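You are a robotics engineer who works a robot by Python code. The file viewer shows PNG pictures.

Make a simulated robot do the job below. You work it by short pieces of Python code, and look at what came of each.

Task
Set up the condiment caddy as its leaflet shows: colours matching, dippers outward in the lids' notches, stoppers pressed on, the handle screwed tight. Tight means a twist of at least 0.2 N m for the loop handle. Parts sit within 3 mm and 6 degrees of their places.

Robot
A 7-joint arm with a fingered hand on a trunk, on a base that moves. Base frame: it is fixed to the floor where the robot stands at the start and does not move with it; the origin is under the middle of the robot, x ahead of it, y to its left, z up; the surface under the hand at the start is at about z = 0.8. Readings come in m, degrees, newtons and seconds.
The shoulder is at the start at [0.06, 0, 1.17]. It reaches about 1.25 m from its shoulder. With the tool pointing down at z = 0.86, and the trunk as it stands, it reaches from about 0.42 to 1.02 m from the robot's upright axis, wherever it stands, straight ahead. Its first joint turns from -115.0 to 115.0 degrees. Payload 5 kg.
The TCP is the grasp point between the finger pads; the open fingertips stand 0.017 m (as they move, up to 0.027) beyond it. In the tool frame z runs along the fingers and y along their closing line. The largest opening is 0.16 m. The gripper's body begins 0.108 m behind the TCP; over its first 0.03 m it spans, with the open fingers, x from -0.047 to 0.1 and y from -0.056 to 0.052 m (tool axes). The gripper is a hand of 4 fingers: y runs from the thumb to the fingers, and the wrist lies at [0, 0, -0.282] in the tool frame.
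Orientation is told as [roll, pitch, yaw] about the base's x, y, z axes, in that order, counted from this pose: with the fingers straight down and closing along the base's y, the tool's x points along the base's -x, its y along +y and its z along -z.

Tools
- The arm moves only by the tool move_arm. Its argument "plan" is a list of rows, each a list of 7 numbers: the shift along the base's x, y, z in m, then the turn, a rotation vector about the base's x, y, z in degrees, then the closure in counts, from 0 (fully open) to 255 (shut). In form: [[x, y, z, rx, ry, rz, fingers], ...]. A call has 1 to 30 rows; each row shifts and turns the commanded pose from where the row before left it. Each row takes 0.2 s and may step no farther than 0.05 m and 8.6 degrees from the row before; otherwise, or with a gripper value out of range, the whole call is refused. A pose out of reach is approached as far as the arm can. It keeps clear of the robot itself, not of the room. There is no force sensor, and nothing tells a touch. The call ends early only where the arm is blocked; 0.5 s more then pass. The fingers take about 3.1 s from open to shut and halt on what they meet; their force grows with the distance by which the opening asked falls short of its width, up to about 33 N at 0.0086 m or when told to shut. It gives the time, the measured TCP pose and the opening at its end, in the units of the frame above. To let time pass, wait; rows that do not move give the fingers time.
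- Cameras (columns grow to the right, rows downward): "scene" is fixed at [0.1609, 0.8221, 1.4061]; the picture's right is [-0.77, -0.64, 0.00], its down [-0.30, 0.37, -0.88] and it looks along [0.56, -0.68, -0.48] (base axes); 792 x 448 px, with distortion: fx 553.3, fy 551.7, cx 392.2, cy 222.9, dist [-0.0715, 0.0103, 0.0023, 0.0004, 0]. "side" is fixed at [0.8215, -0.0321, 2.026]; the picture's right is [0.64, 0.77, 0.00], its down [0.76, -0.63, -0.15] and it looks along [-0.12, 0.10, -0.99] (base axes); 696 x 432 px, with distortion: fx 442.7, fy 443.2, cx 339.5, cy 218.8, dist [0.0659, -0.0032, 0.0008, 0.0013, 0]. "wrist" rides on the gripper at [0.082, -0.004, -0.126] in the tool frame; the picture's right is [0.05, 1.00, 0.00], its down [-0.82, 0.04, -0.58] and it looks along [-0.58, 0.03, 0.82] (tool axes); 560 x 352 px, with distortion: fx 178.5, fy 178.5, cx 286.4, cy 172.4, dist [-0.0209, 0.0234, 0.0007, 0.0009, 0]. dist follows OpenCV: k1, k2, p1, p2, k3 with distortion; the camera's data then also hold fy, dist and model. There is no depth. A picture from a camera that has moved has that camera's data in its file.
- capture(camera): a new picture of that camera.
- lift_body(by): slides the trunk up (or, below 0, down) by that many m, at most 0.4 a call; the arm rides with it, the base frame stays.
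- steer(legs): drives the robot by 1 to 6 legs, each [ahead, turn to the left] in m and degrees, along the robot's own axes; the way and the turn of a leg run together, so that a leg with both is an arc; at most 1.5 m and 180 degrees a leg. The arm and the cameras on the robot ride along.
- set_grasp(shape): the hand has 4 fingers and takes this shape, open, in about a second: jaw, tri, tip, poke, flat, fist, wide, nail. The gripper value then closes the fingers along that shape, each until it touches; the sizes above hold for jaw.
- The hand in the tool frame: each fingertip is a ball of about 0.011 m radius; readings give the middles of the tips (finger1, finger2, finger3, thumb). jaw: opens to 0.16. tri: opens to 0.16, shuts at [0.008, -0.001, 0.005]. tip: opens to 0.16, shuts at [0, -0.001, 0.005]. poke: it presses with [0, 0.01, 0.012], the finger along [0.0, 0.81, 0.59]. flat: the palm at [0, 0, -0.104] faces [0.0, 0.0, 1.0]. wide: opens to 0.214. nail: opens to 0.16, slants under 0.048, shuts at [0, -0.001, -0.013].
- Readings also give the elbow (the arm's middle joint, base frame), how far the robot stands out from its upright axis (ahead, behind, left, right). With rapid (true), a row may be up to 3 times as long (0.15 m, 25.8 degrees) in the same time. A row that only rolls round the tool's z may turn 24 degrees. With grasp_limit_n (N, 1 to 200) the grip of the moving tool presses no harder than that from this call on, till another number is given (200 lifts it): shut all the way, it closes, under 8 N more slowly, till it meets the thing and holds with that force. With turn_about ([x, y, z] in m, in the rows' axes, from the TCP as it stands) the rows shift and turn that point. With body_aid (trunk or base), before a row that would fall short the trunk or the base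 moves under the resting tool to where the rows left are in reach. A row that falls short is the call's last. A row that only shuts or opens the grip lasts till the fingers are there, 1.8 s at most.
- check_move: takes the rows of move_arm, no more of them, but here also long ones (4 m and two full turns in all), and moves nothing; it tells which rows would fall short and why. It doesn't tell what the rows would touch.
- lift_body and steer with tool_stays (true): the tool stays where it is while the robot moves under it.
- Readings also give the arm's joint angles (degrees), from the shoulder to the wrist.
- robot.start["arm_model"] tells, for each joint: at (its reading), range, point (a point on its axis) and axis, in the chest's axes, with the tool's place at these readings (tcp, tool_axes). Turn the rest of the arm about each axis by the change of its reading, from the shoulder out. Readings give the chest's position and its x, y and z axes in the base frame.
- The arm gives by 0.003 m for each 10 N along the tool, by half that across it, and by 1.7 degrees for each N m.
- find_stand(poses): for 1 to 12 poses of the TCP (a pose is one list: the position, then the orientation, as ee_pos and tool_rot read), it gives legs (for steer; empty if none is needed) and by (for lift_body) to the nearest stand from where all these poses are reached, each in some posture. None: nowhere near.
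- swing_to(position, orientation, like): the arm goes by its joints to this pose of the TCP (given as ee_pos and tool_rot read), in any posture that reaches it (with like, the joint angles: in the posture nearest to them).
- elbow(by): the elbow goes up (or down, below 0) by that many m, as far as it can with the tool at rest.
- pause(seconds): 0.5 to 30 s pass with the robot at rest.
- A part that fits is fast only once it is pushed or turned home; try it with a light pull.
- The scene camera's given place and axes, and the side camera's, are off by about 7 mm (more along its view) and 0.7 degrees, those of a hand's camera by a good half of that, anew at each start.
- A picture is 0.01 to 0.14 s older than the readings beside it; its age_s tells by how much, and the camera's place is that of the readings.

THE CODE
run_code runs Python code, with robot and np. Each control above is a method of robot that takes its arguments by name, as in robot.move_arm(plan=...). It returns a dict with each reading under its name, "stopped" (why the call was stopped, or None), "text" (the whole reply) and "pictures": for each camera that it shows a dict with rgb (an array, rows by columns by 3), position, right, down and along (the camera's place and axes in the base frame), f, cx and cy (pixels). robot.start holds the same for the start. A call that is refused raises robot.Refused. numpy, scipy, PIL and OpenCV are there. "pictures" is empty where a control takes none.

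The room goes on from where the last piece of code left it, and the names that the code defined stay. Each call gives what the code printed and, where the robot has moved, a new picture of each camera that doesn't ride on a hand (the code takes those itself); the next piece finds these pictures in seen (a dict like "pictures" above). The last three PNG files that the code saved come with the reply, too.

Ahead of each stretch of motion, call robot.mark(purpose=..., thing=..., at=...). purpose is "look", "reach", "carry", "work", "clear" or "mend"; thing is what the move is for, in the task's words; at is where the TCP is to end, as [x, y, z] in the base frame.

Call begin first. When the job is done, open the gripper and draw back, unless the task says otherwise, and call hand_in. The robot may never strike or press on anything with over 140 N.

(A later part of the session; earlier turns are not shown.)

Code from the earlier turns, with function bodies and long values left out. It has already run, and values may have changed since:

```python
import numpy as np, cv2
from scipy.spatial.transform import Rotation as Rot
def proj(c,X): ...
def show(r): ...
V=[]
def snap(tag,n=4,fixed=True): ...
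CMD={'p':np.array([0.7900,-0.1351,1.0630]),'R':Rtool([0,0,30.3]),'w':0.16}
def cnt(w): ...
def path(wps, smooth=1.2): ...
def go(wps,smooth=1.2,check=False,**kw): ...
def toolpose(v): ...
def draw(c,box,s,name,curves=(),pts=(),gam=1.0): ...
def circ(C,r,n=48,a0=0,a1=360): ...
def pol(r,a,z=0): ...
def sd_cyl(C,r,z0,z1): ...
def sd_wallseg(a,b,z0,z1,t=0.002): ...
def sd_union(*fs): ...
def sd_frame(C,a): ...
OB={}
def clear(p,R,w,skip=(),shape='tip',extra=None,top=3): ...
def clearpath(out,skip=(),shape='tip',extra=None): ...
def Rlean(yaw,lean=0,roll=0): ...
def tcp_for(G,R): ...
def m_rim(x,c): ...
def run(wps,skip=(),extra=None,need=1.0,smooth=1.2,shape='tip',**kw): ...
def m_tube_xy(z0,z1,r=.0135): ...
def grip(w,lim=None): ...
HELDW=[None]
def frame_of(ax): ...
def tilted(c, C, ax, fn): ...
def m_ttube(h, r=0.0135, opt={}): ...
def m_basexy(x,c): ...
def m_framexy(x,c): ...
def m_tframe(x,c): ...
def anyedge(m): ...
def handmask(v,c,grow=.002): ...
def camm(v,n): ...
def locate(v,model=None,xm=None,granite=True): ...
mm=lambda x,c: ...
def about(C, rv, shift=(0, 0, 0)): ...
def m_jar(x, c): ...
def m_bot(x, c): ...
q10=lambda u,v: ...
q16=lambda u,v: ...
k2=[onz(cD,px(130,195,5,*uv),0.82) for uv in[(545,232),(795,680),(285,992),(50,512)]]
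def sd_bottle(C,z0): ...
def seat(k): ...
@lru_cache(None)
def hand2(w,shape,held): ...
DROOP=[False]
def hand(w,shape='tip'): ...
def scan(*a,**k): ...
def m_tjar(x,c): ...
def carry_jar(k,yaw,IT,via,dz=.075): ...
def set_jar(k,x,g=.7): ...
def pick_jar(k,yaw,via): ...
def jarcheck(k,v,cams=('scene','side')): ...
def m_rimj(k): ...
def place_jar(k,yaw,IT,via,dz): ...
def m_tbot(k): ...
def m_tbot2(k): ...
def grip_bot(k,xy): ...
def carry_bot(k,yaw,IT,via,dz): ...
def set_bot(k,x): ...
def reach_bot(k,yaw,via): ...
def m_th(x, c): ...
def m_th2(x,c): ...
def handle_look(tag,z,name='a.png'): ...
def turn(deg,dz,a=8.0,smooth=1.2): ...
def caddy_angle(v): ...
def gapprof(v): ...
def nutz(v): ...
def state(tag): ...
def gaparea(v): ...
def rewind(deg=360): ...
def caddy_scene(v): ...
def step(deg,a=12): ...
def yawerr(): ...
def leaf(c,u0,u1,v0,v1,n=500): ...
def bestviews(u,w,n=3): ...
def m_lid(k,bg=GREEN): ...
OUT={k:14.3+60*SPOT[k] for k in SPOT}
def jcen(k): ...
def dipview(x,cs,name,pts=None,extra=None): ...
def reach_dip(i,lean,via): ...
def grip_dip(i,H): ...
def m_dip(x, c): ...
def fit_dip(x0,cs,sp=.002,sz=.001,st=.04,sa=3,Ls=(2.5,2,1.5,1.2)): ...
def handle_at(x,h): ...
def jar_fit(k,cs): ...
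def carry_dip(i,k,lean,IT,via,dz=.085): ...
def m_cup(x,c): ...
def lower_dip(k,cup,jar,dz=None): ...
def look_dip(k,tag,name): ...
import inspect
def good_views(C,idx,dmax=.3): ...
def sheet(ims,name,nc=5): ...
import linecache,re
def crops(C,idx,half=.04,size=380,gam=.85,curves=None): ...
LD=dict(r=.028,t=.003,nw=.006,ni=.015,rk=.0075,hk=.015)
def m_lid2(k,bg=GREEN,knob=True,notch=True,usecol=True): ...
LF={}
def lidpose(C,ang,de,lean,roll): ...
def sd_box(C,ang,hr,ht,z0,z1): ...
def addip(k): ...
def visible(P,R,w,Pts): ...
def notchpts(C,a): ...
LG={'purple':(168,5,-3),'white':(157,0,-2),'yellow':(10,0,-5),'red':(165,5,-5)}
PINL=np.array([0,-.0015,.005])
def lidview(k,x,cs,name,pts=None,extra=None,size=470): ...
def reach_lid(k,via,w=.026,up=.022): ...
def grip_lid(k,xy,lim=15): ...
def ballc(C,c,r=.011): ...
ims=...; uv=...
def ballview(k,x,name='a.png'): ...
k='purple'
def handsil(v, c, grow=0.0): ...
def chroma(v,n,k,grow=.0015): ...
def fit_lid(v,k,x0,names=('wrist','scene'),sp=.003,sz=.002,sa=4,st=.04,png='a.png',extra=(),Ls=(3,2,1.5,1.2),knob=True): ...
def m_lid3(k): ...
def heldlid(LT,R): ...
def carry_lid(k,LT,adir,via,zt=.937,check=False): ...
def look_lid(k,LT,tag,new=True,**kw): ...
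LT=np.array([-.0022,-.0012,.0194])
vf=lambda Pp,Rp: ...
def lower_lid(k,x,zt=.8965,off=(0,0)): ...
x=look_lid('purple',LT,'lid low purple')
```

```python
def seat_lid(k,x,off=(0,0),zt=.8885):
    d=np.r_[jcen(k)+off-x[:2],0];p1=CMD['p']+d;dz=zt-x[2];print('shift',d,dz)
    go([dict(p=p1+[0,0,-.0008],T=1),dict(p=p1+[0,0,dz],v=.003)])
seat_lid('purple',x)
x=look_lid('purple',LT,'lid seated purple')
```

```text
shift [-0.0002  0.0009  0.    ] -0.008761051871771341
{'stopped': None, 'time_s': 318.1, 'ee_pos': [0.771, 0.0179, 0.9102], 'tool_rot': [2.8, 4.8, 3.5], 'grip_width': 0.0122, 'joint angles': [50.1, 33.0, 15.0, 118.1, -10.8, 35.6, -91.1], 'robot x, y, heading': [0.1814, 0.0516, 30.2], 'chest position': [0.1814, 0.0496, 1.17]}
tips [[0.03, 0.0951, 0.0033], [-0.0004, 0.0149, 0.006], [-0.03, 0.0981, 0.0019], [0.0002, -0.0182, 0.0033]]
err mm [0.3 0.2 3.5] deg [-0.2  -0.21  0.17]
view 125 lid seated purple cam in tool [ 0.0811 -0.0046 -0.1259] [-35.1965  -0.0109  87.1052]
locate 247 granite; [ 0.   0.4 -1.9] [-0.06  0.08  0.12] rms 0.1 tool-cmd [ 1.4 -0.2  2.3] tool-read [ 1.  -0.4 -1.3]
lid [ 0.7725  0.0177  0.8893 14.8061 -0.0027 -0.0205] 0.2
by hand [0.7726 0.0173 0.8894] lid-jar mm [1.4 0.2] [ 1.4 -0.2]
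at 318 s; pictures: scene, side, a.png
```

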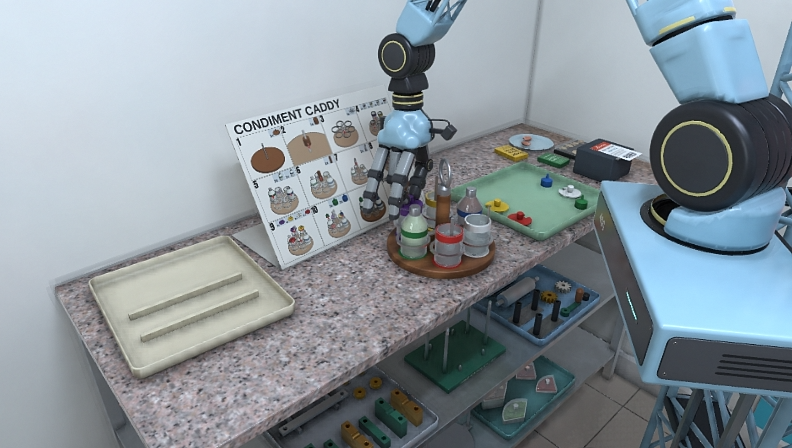

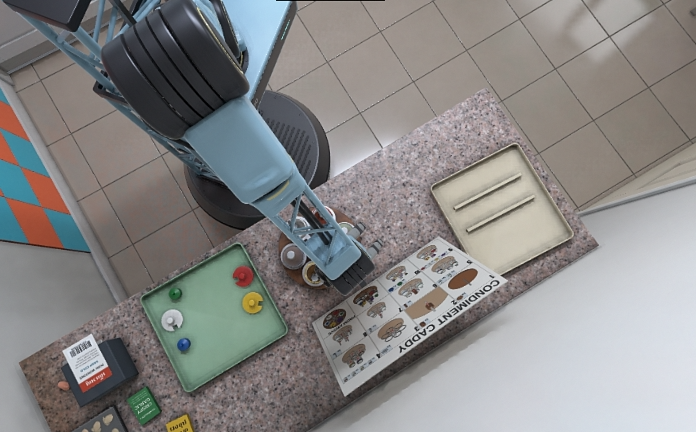

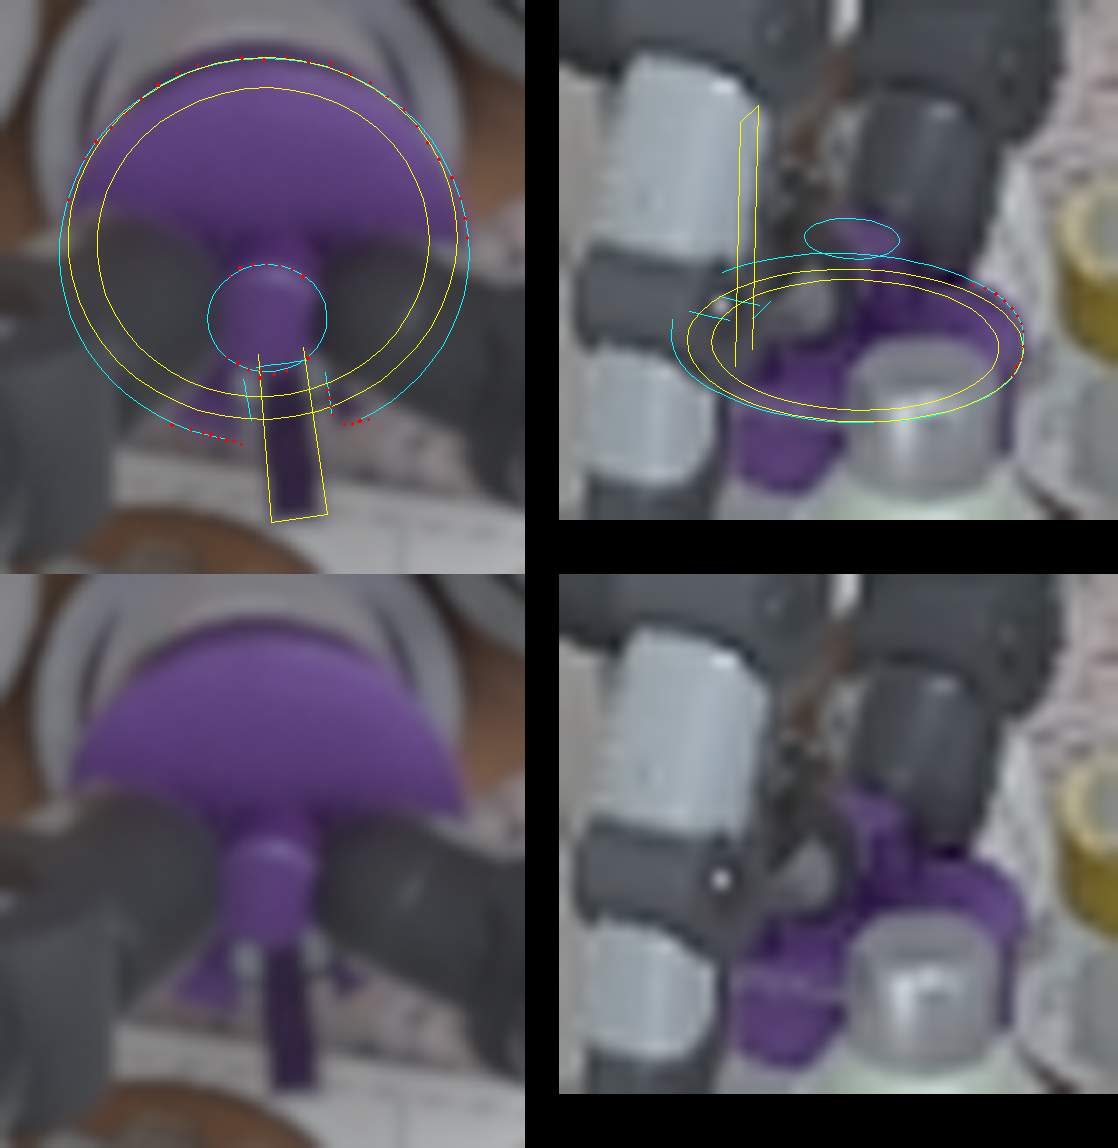

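```python
robot.mark(purpose='work',thing='purple lid',at=(CMD['p']+[0,0,-.003]).tolist())
go([dict(p=CMD['p']+[0,0,-.003],v=.002)])
x=look_lid('purple',LT,'lid pressed purple')
```

```text
{'stopped': None, 'time_s': 318.8, 'ee_pos': [0.7709, 0.0181, 0.9098], 'tool_rot': [2.4, 4.8, 3.5], 'grip_width': 0.0123, 'joint angles': [49.8, 33.0, 14.8, 118.2, -11.0, 35.4, -90.8], 'robot x, y, heading': [0.1814, 0.0516, 30.2], 'chest position': [0.1812, 0.0495, 1.1701]}
tips [[0.03, 0.0951, 0.0033], [-0.0004, 0.0149, 0.006], [-0.03, 0.0981, 0.0019], [0.0002, -0.0182, 0.0033]]
err mm [0.2 0.4 6.1] deg [-0.6  -0.23  0.2 ]
view 126 lid pressed purple cam in tool [ 0.082  -0.0058 -0.1245] [-35.3806   0.162   87.0594]
locate 251 granite; [ 0.5  1.2 -0.8] [-0.1   0.12  0.09] rms 0.1 tool-cmd [1.2 0.1 4.9] tool-read [ 0.9 -0.3 -1.3]
lid [ 0.7723  0.0178  0.8889 15.2096 -0.0047 -0.0023] 0.15
by hand [0.7724 0.0175 0.889 ] lid-jar mm [1.2 0.4] [1.2 0.1]
at 319 s; pictures: scene, side, a.png
```

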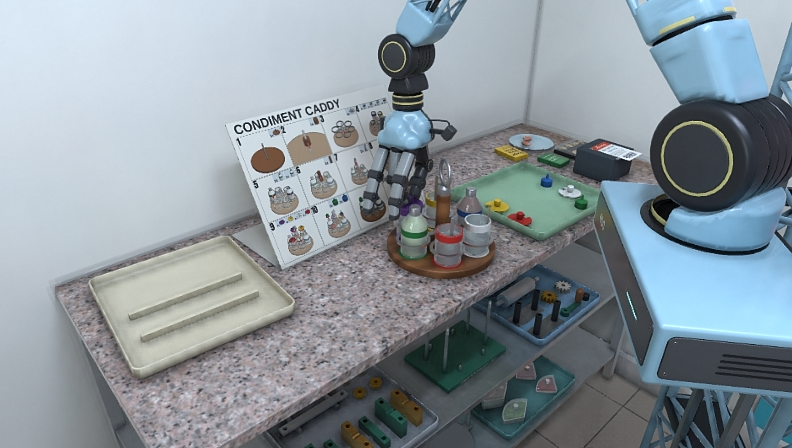

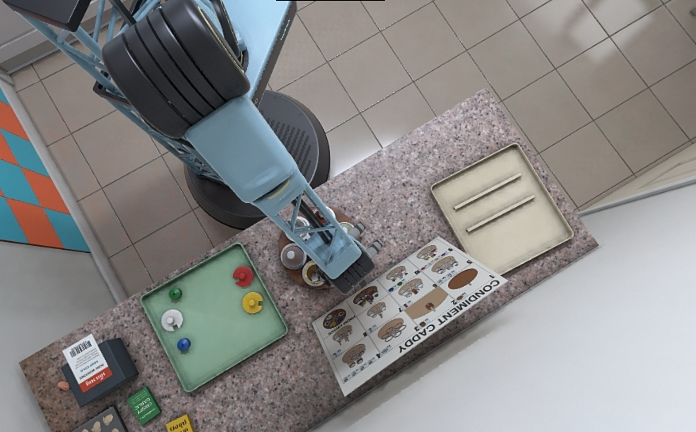

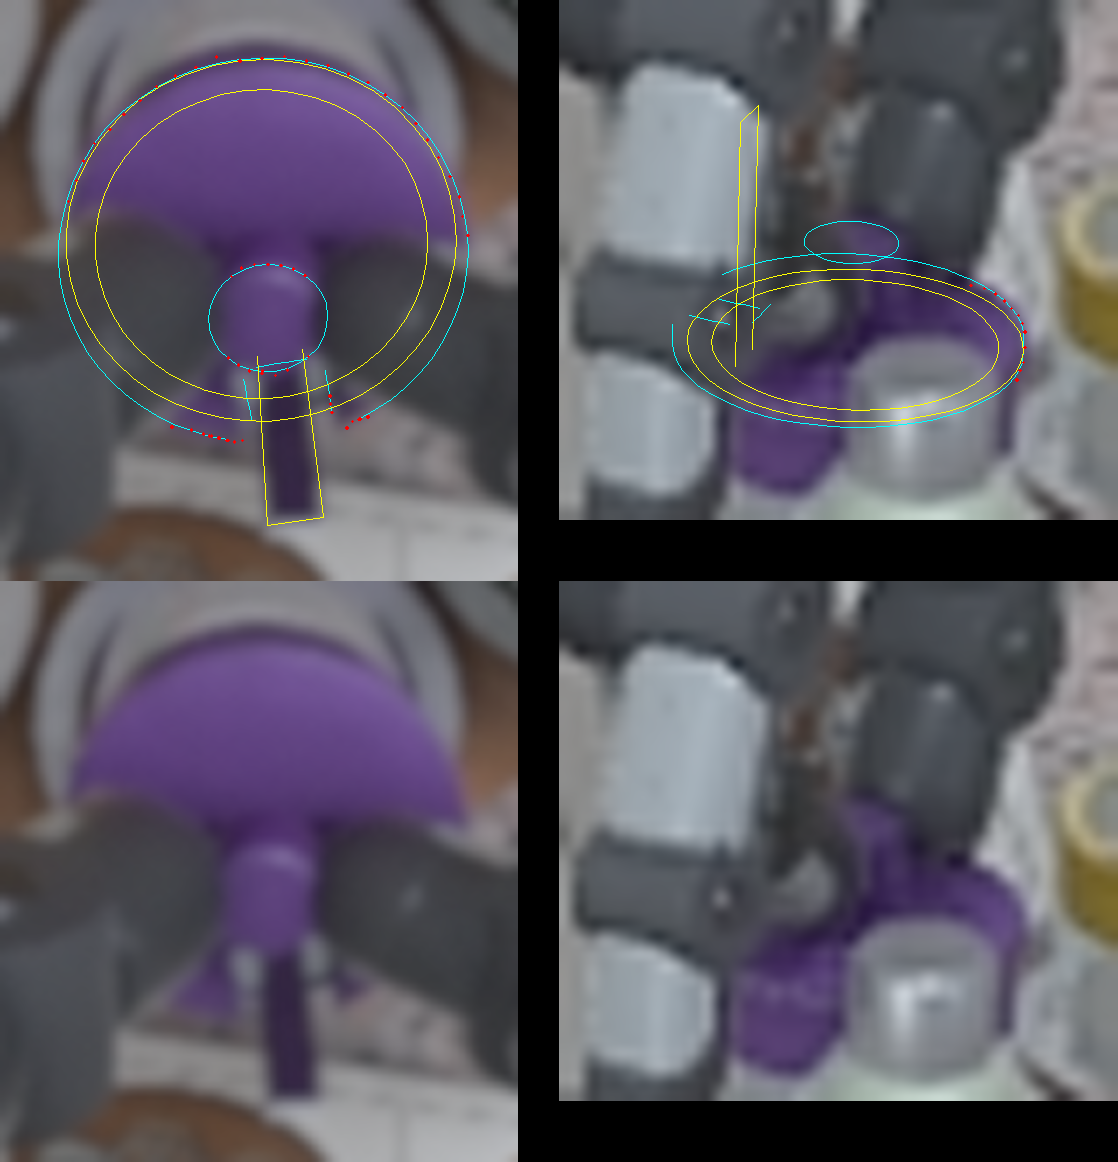

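```python
def addlid(k):
    OB['top '+k]=sd_union([sd_cyl(jcen(k),.0285,.884,.8895),sd_cyl(jcen(k),.0077,.889,.906)]) if 'list' in inspect.getsource(sd_union) or '*' not in inspect.getsource(sd_union).split('\n')[0] else sd_union(sd_cyl(jcen(k),.0285,.884,.8895),sd_cyl(jcen(k),.0077,.889,.906))
def release_lid(k,up=.0045,w=.025):
    robot.mark(purpose='clear',thing=k+' lid',at=(CMD['p']+[0,0,.05]).tolist())
    d=np.array([0,0,up]);r=robot.move_arm(plan=[[*d,0,0,0,cnt(w)],[0,0,0,0,0,0,cnt(w)]]);CMD['p']=CMD['p']+d;CMD['w']=w;show(r);HELDW[0]=None;addlid(k)
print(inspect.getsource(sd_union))
release_lid('purple')
x=look_lid('purple',LT,'lid released purple')
c=camm(V[108],'wrist');C=LF['white'][:3]
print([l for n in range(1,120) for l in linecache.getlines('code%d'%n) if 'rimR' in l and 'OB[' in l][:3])
```

```text
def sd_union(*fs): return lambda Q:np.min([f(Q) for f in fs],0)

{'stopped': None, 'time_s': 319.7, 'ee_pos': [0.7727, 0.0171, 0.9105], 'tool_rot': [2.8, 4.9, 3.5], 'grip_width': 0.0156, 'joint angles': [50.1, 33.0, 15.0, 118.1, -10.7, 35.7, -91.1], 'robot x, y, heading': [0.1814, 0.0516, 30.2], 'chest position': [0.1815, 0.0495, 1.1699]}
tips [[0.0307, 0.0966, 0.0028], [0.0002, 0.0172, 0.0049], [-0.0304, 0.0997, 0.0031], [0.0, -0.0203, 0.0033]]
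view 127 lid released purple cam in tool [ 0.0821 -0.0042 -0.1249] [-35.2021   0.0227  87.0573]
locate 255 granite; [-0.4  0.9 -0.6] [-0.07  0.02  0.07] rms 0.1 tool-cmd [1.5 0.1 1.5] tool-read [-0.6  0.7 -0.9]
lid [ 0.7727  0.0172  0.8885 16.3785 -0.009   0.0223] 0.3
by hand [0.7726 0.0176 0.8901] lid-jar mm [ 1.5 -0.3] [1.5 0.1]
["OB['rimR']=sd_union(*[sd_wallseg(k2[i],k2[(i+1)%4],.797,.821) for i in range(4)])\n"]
at 320 s; pictures: scene, side, a.png
```

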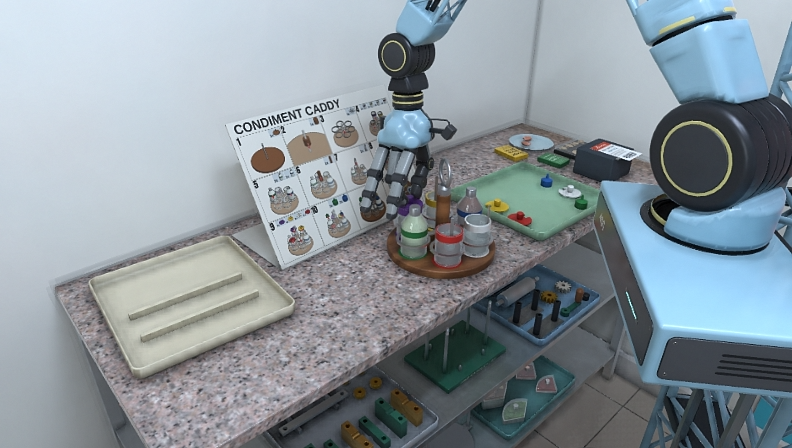

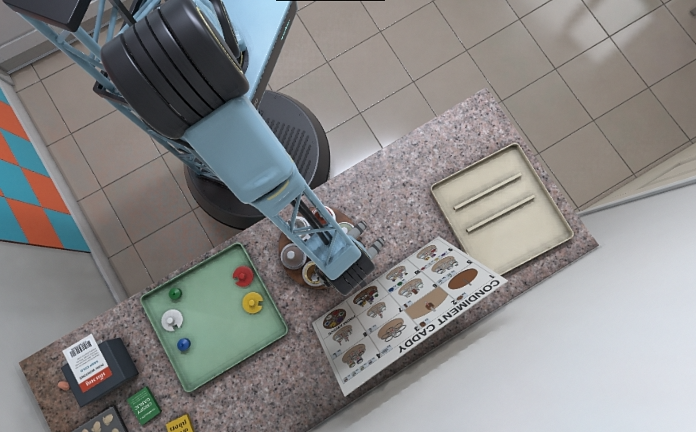

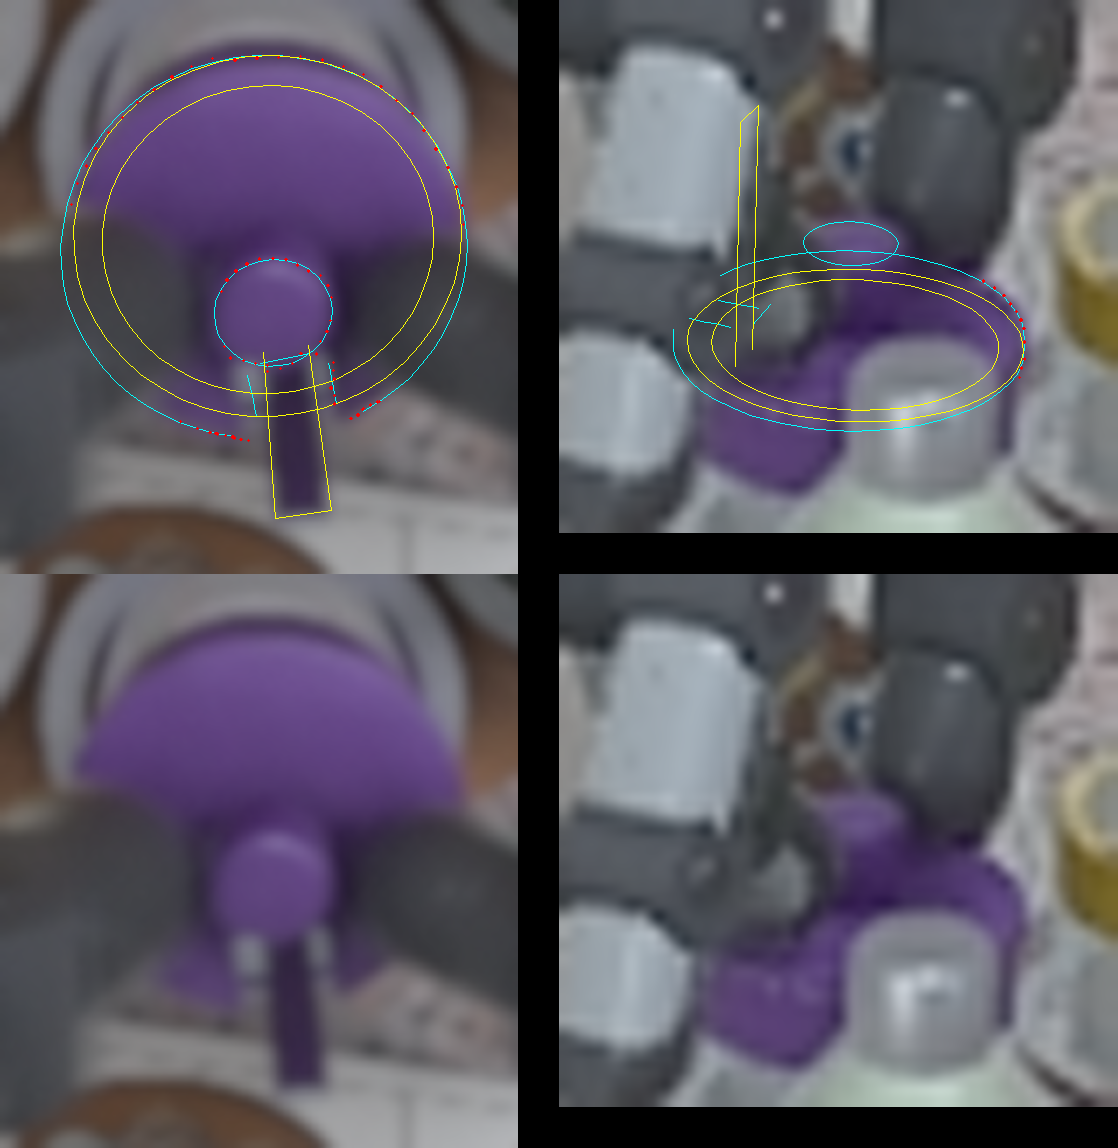

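```python
print(seat('purple'),k2);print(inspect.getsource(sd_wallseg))
HP=.0145
cur=[np.linspace([*k2[i],.821],[*k2[(i+1)%4],.821],30) for i in range(4)]
ims=crops(LF['white'][:3]+[0,-.02,0],[108,103,98],.06,600,.8,cur)
uv=proj(camm(V[127],'scene'),np.array([LF['white'][:3]]))[0]
ims.append(draw(camm(V[127],'scene'),[*(uv-35),*(uv+35)],8,None,cur,(),.8))
sheet(ims,'a.png',4)
k='white'
for de,lean,roll in ((157,0,-2),(152,0,-1),(157,-5,0),(160,0,0),(150,0,0)):
    Pg,Rg=lidpose([*LF[k][:2],.809+HP],LF[k][3],de,lean,roll);Pp,Rp=lidpose([*jcen(k),.889+HP],OUT[k],de,lean,roll)
    DROOP[0]=True;print(de,lean,roll,clear(Pg,Rg,.023,['lid '+k,'floor'],top=2),clear(Pp,Rp,.015,['jar '+k],top=3));DROOP[0]=False
```

```text
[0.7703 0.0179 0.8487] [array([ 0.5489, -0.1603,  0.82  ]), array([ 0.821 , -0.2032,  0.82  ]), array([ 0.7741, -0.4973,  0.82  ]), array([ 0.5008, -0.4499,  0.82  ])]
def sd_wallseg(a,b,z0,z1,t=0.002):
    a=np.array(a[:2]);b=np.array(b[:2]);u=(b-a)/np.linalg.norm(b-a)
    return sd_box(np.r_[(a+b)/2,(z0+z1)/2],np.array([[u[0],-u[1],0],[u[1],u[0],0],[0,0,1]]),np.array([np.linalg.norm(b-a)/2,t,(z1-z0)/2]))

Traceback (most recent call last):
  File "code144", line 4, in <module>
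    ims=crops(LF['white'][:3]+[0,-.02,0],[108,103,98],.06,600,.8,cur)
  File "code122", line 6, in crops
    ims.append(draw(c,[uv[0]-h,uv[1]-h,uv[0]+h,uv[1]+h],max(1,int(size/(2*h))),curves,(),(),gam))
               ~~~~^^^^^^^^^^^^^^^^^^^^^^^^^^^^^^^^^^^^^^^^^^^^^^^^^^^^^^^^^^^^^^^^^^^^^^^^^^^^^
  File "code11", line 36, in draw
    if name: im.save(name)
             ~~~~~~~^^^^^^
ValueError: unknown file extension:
at 320 s; pictures: none, as the robot has not moved
```

```python
def crops(C,idx,half=.04,size=380,gam=.85,curves=()):
    ims=[]
    for i in idx:
        c=camm(V[i],'wrist') if isinstance(i,int) else i
        uv=proj(c,np.array([C]))[0];d=(C-c['position'])@c['along'];h=half*(178.5 if c['img'].shape[1]==560 else 553 if c['img'].shape[1]==792 else 443)/d
        ims.append(draw(c,[uv[0]-h,uv[1]-h,uv[0]+h,uv[1]+h],max(1,int(size/(2*h))),None,curves,(),gam))
    return ims
cur=[np.linspace([*k2[i][:2],.821],[*k2[(i+1)%4][:2],.821],30) for i in range(4)]
ims=crops(LF['white'][:3]+[0,-.02,0],[108,103,122,camm(V[127],'scene')],.06,600,.8,cur)
sheet(ims,'a.png',4)
k='white'
for de,lean,roll in ((157,0,-2),(152,0,-1),(157,-5,0),(160,0,0),(150,0,0)):
    Pg,Rg=lidpose([*LF[k][:2],.809+HP],LF[k][3],de,lean,roll);Pp,Rp=lidpose([*jcen(k),.889+HP],OUT[k],de,lean,roll)
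    DROOP[0]=True;print(de,lean,roll,clear(Pg,Rg,.023,['lid '+k,'floor'],top=2),clear(Pp,Rp,.015,['jar '+k],top=3));DROOP[0]=False
```

```text
157 0 -2 [(5.0, 'rimR', 'thumb'), (39.6, 'stopper blue', 'mid')] [(6.7, 'dip white', 'mid'), (19.1, 'handle', 'palm'), (20.5, 'jar red', 'thumb')]
152 0 -1 [(6.3, 'rimR', 'thumb'), (37.0, 'stopper blue', 'mid')] [(5.3, 'dip white', 'mid'), (17.1, 'handle', 'palm'), (20.6, 'jar red', 'thumb')]
157 -5 0 [(5.9, 'rimR', 'thumb'), (39.9, 'stopper blue', 'mid')] [(6.6, 'dip white', 'mid'), (11.3, 'handle', 'palm'), (20.9, 'jar red', 'thumb')]
160 0 0 [(5.3, 'rimR', 'thumb'), (40.7, 'stopper green', 'mid')] [(7.6, 'dip white', 'mid'), (21.0, 'handle', 'palm'), (21.1, 'jar red', 'thumb')]
150 0 0 [(7.0, 'rimR', 'thumb'), (35.0, 'stopper blue', 'idle')] [(4.7, 'dip white', 'mid'), (17.0, 'handle', 'palm'), (20.8, 'jar red', 'thumb')]
at 320 s; pictures: a.png
```

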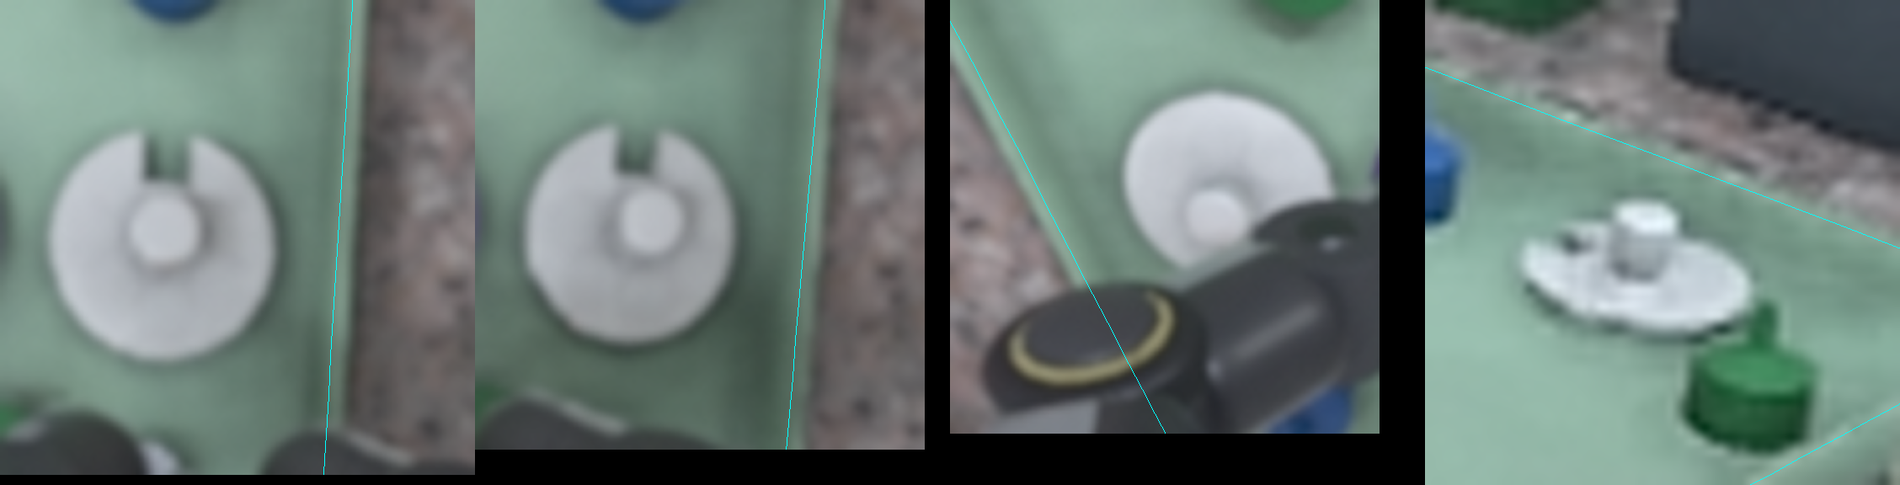

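```python
LG['white']=(158,0,-2);p0=CMD['p'].copy()
via=[dict(p=p0+[0,0,.001],T=1.5),dict(p=p0+[0,0,.03],v=.012),dict(p=p0+[.006,-.01,.07],v=.03),dict(p=[.785,-.08,.99]),dict(p=[.755,-.22,.98],R=Rlean(-10,4,-3),w=.024)]
def reach_lid(k,via,w=.026,up=.022):
    de,lean,roll=LG[k];Pg,Rg=lidpose([*LF[k][:2],.809+HP],LF[k][3],de,lean,roll)
    wps=via+[dict(p=Pg+[0,0,.06],R=Rg,w=w),dict(p=Pg+[0,0,up],v=.02)]
    go(wps+[dict(p=Pg)],check=True)
    robot.mark(purpose='reach',thing=k+' lid',at=Pg.tolist())
    DROOP[0]=True
    try: r=run(wps,need=1)
    finally: DROOP[0]=False
    if r is None: return
    v=snap('over lid '+k);locate(v)
    x=fit_lid(v,k,[*LF[k],0,0],names=('wrist',),sp=.002,sz=.0001,st=1e-4);print('before',LF[k]);return x
x=reach_lid('white',via,w=.024)
```

```text
22 rows every row is in reach
fingertips at the last pose, as now bent (base frame): [[0.631, -0.317, 0.836], [0.613, -0.404, 0.826], [0.684, -0.346, 0.837], [0.589, -0.443, 0.828]]
21 rows; clear [(1.2, 'top purple', 'thumb', 0), (4.5, 'jar purple', 'thumb', 0), (13.2, 'lid white', 'thumb', 20), (13.4, 'dip purple', 'mid', 0), (14.1, 'bottle green', 'idle', 0)]
{'stopped': None, 'time_s': 324.6, 'ee_pos': [0.6016, -0.4236, 0.852], 'tool_rot': [1.9, 0.3, -31.7], 'grip_width': 0.024, 'joint angles': [88.3, 41.6, 4.3, 109.1, -2.3, 30.4, -111.1], 'robot x, y, heading': [0.1814, 0.0516, 30.2], 'chest position': [0.1815, 0.0495, 1.1699]}
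tips [[0.0298, 0.1189, -0.0102], [0.0001, 0.0225, 0.0069], [-0.0298, 0.1255, -0.0152], [-0.0008, -0.0246, 0.0038]]
err mm [ 1.  -0.4  1.5] deg [0.07 0.31 0.17]
view 128 over lid white cam in tool [ 0.0845 -0.0046 -0.1234] [-35.2845   0.0198  87.0837]
locate 27 granite; [ 1.3 -0.3  0.9] [-0.03  0.1   0.03] rms 0.11 tool-cmd [-0.   0.1  0.6] tool-read [-1.   0.4 -0.8]
lid [  0.6009  -0.4243   0.8081 -10.5072  -0.       0.    ] 0.27
before [ 0.5999 -0.4244  0.809  -9.8709]
at 325 s; pictures: scene, side, a.png
```

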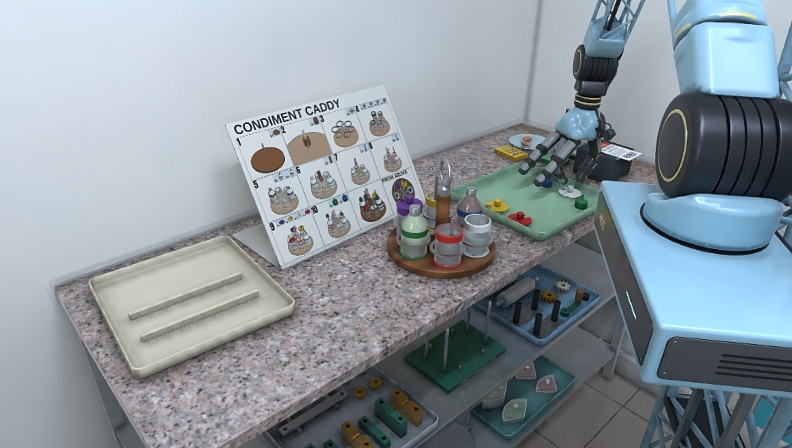

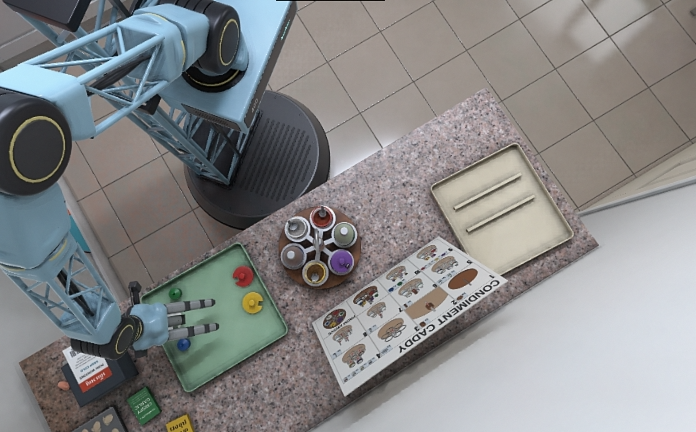

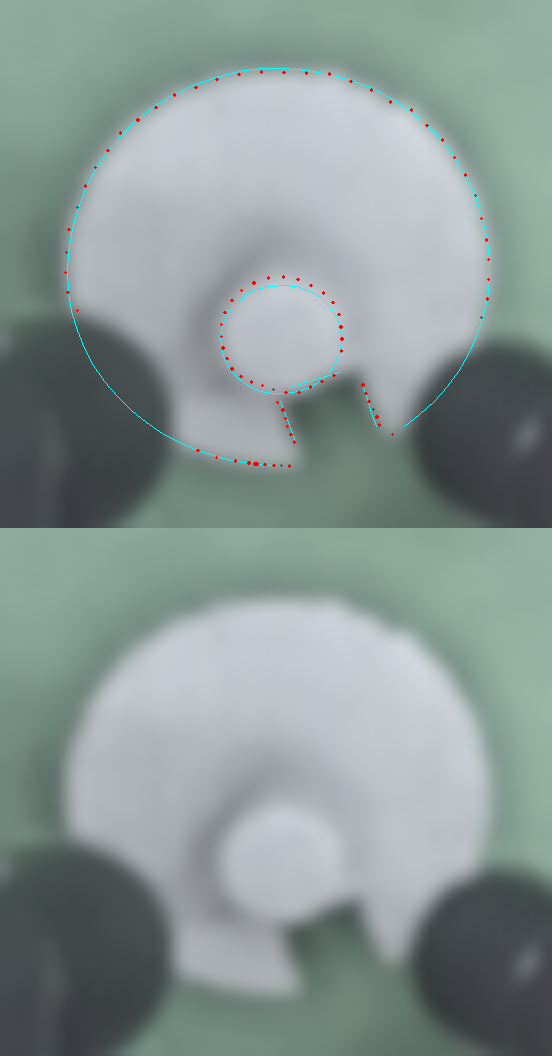

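```python
LD['hk']=.0152
def grip_lid(k,xy,adir,lim=15):
    p,R=toolpose(V[-1]);d=np.r_[xy,.809+HP]-(p+R@PINL);print('shift',d)
    go([dict(p=CMD['p']+d,v=.011)])
    r=robot.move_arm(plan=[[0,0,0,0,0,0,255]]*3,grasp_limit_n=lim);CMD['w']=0;show(r);HELDW[0]=.014
    v=snap('lid gripped '+k);locate(v);p,R=toolpose(v)
    x=fit_lid(v,k,[*xy,.809,adir,0,0],names=('wrist',),sp=.002,sz=.0001,st=1e-4,png='b.png');LT=R.T@(x[:3]-p);print('lid in tool',LT)
    ballview(k,x);return x,LT
x,LT=grip_lid('white',np.array([.6006,-.4243]),-10)
```

```text
shift [ 0.0008 -0.     -0.0226]
{'stopped': None, 'time_s': 325.8, 'ee_pos': [0.6008, -0.423, 0.831], 'tool_rot': [1.9, 0.3, -31.6], 'grip_width': 0.0239, 'joint angles': [88.1, 43.8, 4.1, 108.7, -2.5, 28.6, -110.9], 'robot x, y, heading': [0.1814, 0.0516, 30.2], 'chest position': [0.1814, 0.0495, 1.17]}
tips [[0.0298, 0.1189, -0.0102], [0.0001, 0.0225, 0.0069], [-0.0298, 0.1255, -0.0152], [-0.0008, -0.0246, 0.0038]]
err mm [-0.5  0.3  3.1] deg [0.07 0.31 0.27]
{'stopped': None, 'time_s': 326.9, 'ee_pos': [0.6004, -0.4229, 0.8308], 'tool_rot': [1.8, 0.3, -31.6], 'grip_width': 0.0118, 'joint angles': [88.0, 43.8, 4.1, 108.8, -2.6, 28.5, -110.9], 'robot x, y, heading': [0.1814, 0.0516, 30.2], 'chest position': [0.1815, 0.0494, 1.1699]}
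tips [[0.0296, 0.1172, -0.0079], [-0.0002, 0.0156, 0.006], [-0.0297, 0.1221, -0.0129], [0.0007, -0.0177, 0.0042]]
view 129 lid gripped white cam in tool [ 0.081  -0.0041 -0.1238] [-35.2081  -0.0024  87.0613]
locate 31 granite; [ 0.  -0.2 -0.3] [-0.04  0.03 -0.06] rms 0.11 tool-cmd [-0.1 -0.5  1.2] tool-read [ 0.8 -0.8 -1.7]
lid [  0.6013  -0.4232   0.809  -10.7352  -0.      -0.    ] 0.15
lid in tool [ 0.0001 -0.0002  0.0201]
balls [[ 0.6097 -0.4104  0.8236]
 [ 0.5914 -0.4383  0.8244]]
at 327 s; pictures: scene, side, b.png, a.png
```

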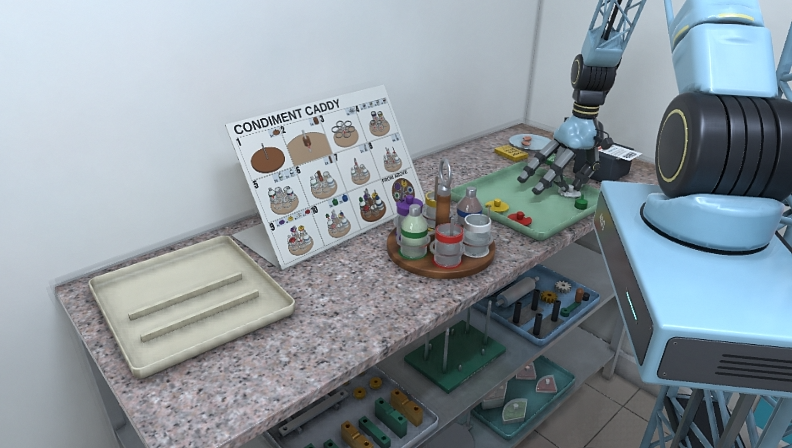

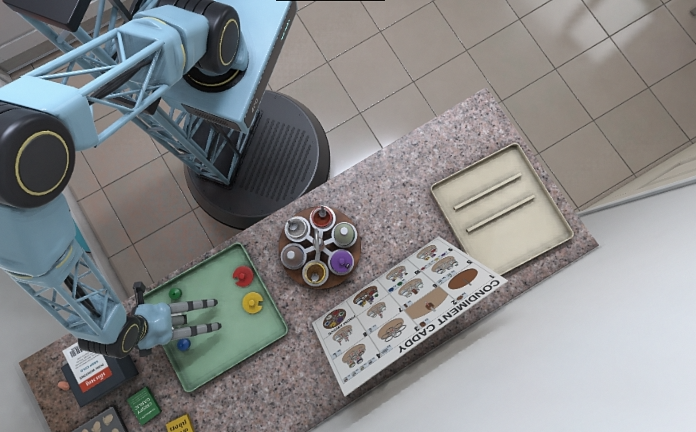

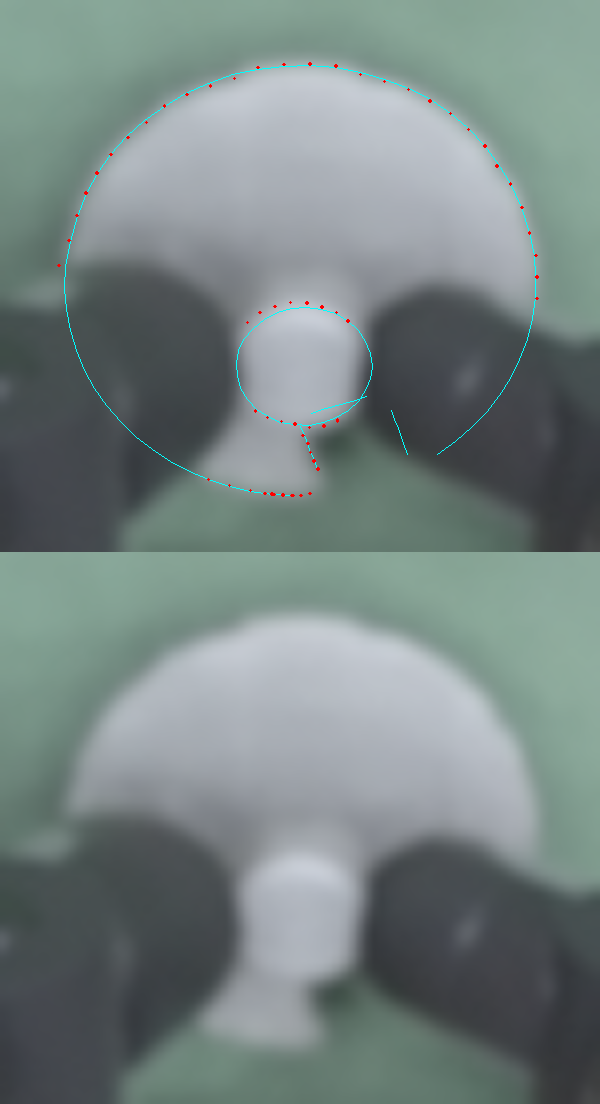

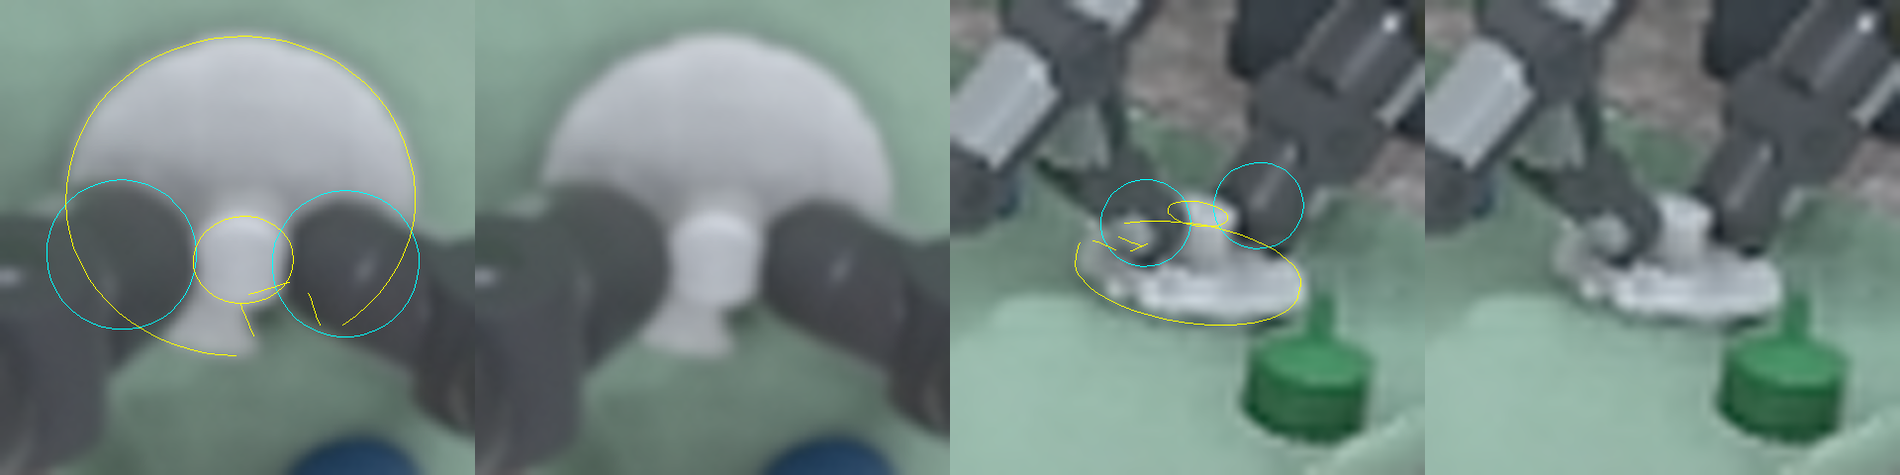

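```python
LT=np.array([0,-.0006,.0196]);k='white';p0=CMD['p'].copy()
vf=lambda Pp,Rp:[dict(p=p0+[0,0,.012],v=.006),dict(p=p0+[0,.004,.055],v=.025),dict(p=[.605,-.29,.96],R=Rlean(-95,0,-2)),dict(p=[.612,-.13,.995],R=Rlean(-163,0,-2))]
carry_lid(k,LT,-10.5,vf,check=True)
x=carry_lid(k,LT,-10.5,vf)
```

```text
26 [(4.2, 'dip white', 'held', 25), (8.2, 'rimR', 'thumb', 0), (25.0, 'stopper green', 'held', 2), (27.8, 'stopper blue', 'held', 0), (28.0, 'handle', 'thumb', 25)]
28 rows every row is in reach
fingertips at the last pose, as now bent (base frame): [[0.643, -0.138, 0.922], [0.626, -0.033, 0.905], [0.583, -0.135, 0.927], [0.63, -0.001, 0.906]]
26 rows; clear [(4.2, 'dip white', 'held', 25), (8.2, 'rimR', 'thumb', 0), (25.0, 'stopper green', 'held', 2), (27.8, 'stopper blue', 'held', 0), (28.0, 'handle', 'thumb', 25)]
{'stopped': None, 'time_s': 332.5, 'ee_pos': [0.627, -0.0179, 0.959], 'tool_rot': [1.9, -0.3, 173.5], 'grip_width': 0.0126, 'joint angles': [12.9, 17.9, -33.0, 139.9, 17.8, 25.9, 66.1], 'robot x, y, heading': [0.1814, 0.0515, 30.2], 'chest position': [0.1817, 0.0497, 1.1699]}
tips [[0.0302, 0.1075, -0.0015], [-0.0002, 0.0156, 0.006], [-0.0296, 0.0948, 0.0043], [0.0005, -0.018, 0.0021]]
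err mm [-1.   0.1  3.4] deg [0.13 0.29 0.57]
view 130 lid over white cam in tool [ 0.0817 -0.0033 -0.122 ] [-35.0728  -0.0084  87.11  ]
locate 148 granite; [ 1.2 -1.1  0.9] [ 0.04 -0.08  0.1 ] rms 0.08 tool-cmd [ 0.1 -1.5  1. ] tool-read [ 1.1 -1.7 -2.4]
lid [  0.6286  -0.0188   0.9388 196.8638  -0.0066   0.0597] 0.26
by hand [ 0.6281 -0.0196  0.937 ] lid-jar mm [ 0.6 -0.7] [ 0.1 -1.5]
at 333 s; pictures: scene, side, a.png
```

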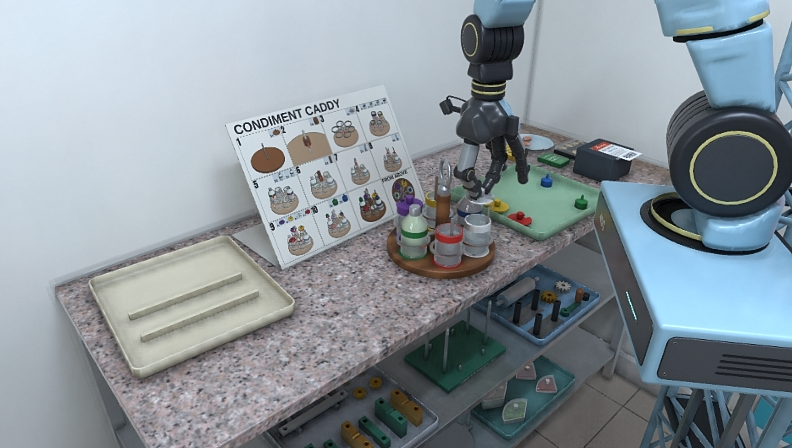

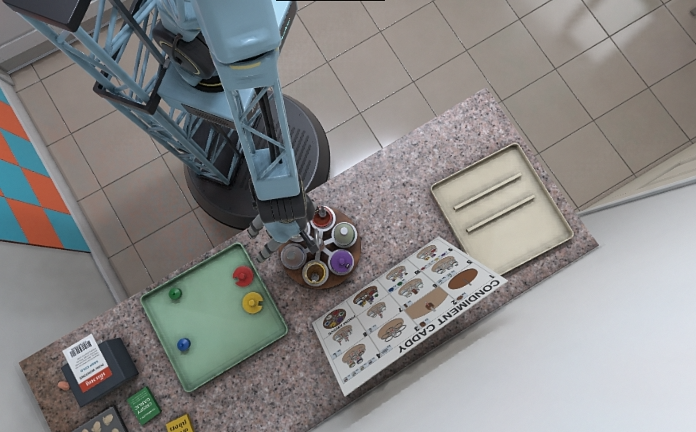

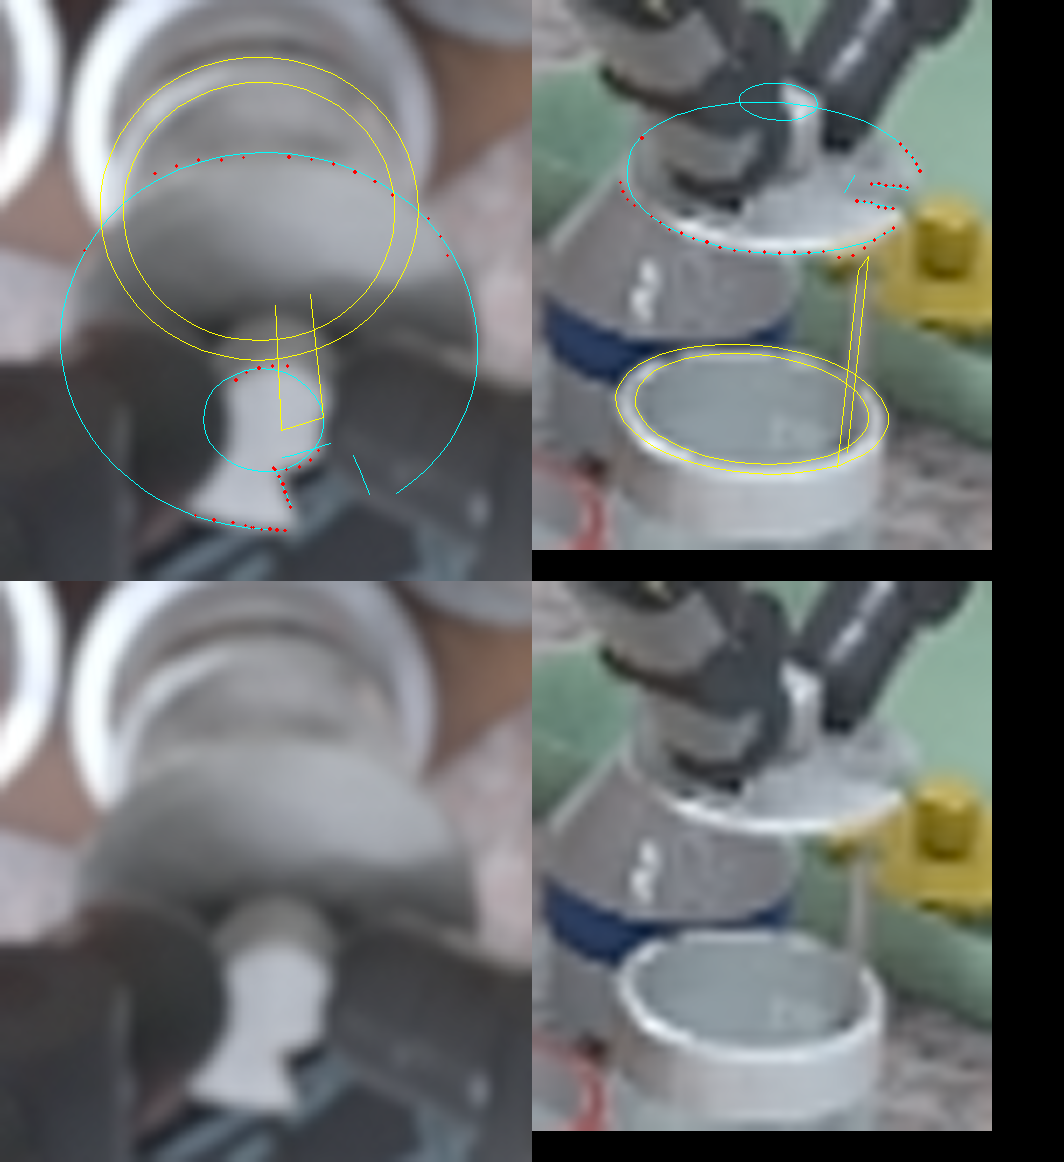

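```python
lower_lid(k,np.array([.6283,-.0193,.9372]),zt=.8962)
x=look_lid(k,LT,'lid low white')
```

```text
shift [-0.0003  0.0012  0.    ] -0.041000000000000036
{'stopped': None, 'time_s': 334.2, 'ee_pos': [0.6277, -0.018, 0.9168], 'tool_rot': [1.9, -0.1, 173.0], 'grip_width': 0.0126, 'joint angles': [18.4, 22.9, -27.0, 140.5, 24.5, 20.4, 60.7], 'robot x, y, heading': [0.1814, 0.0516, 30.2], 'chest position': [0.1815, 0.0495, 1.1699]}
tips [[0.0302, 0.1075, -0.0015], [-0.0002, 0.0156, 0.006], [-0.0296, 0.0948, 0.0043], [0.0005, -0.018, 0.0021]]
err mm [-0.1 -1.1  2.2] deg [0.11 0.09 0.07]
view 131 lid low white cam in tool [ 0.0814 -0.0049 -0.1242] [-35.309   -0.0962  87.0514]
locate 104 granite; [ 1.4 -2.1 -0. ] [ 0.02 -0.16  0.03] rms 0.11 tool-cmd [ 0.6 -2.   1.3] tool-read [ 0.7 -0.9 -0.9]
lid [  0.629   -0.0177   0.898  196.4597  -0.0036   0.0039] 0.3
by hand [ 0.6284 -0.0189  0.8963] lid-jar mm [0.9 0.5] [ 0.4 -0.8]
at 334 s; pictures: scene, side, a.png
```

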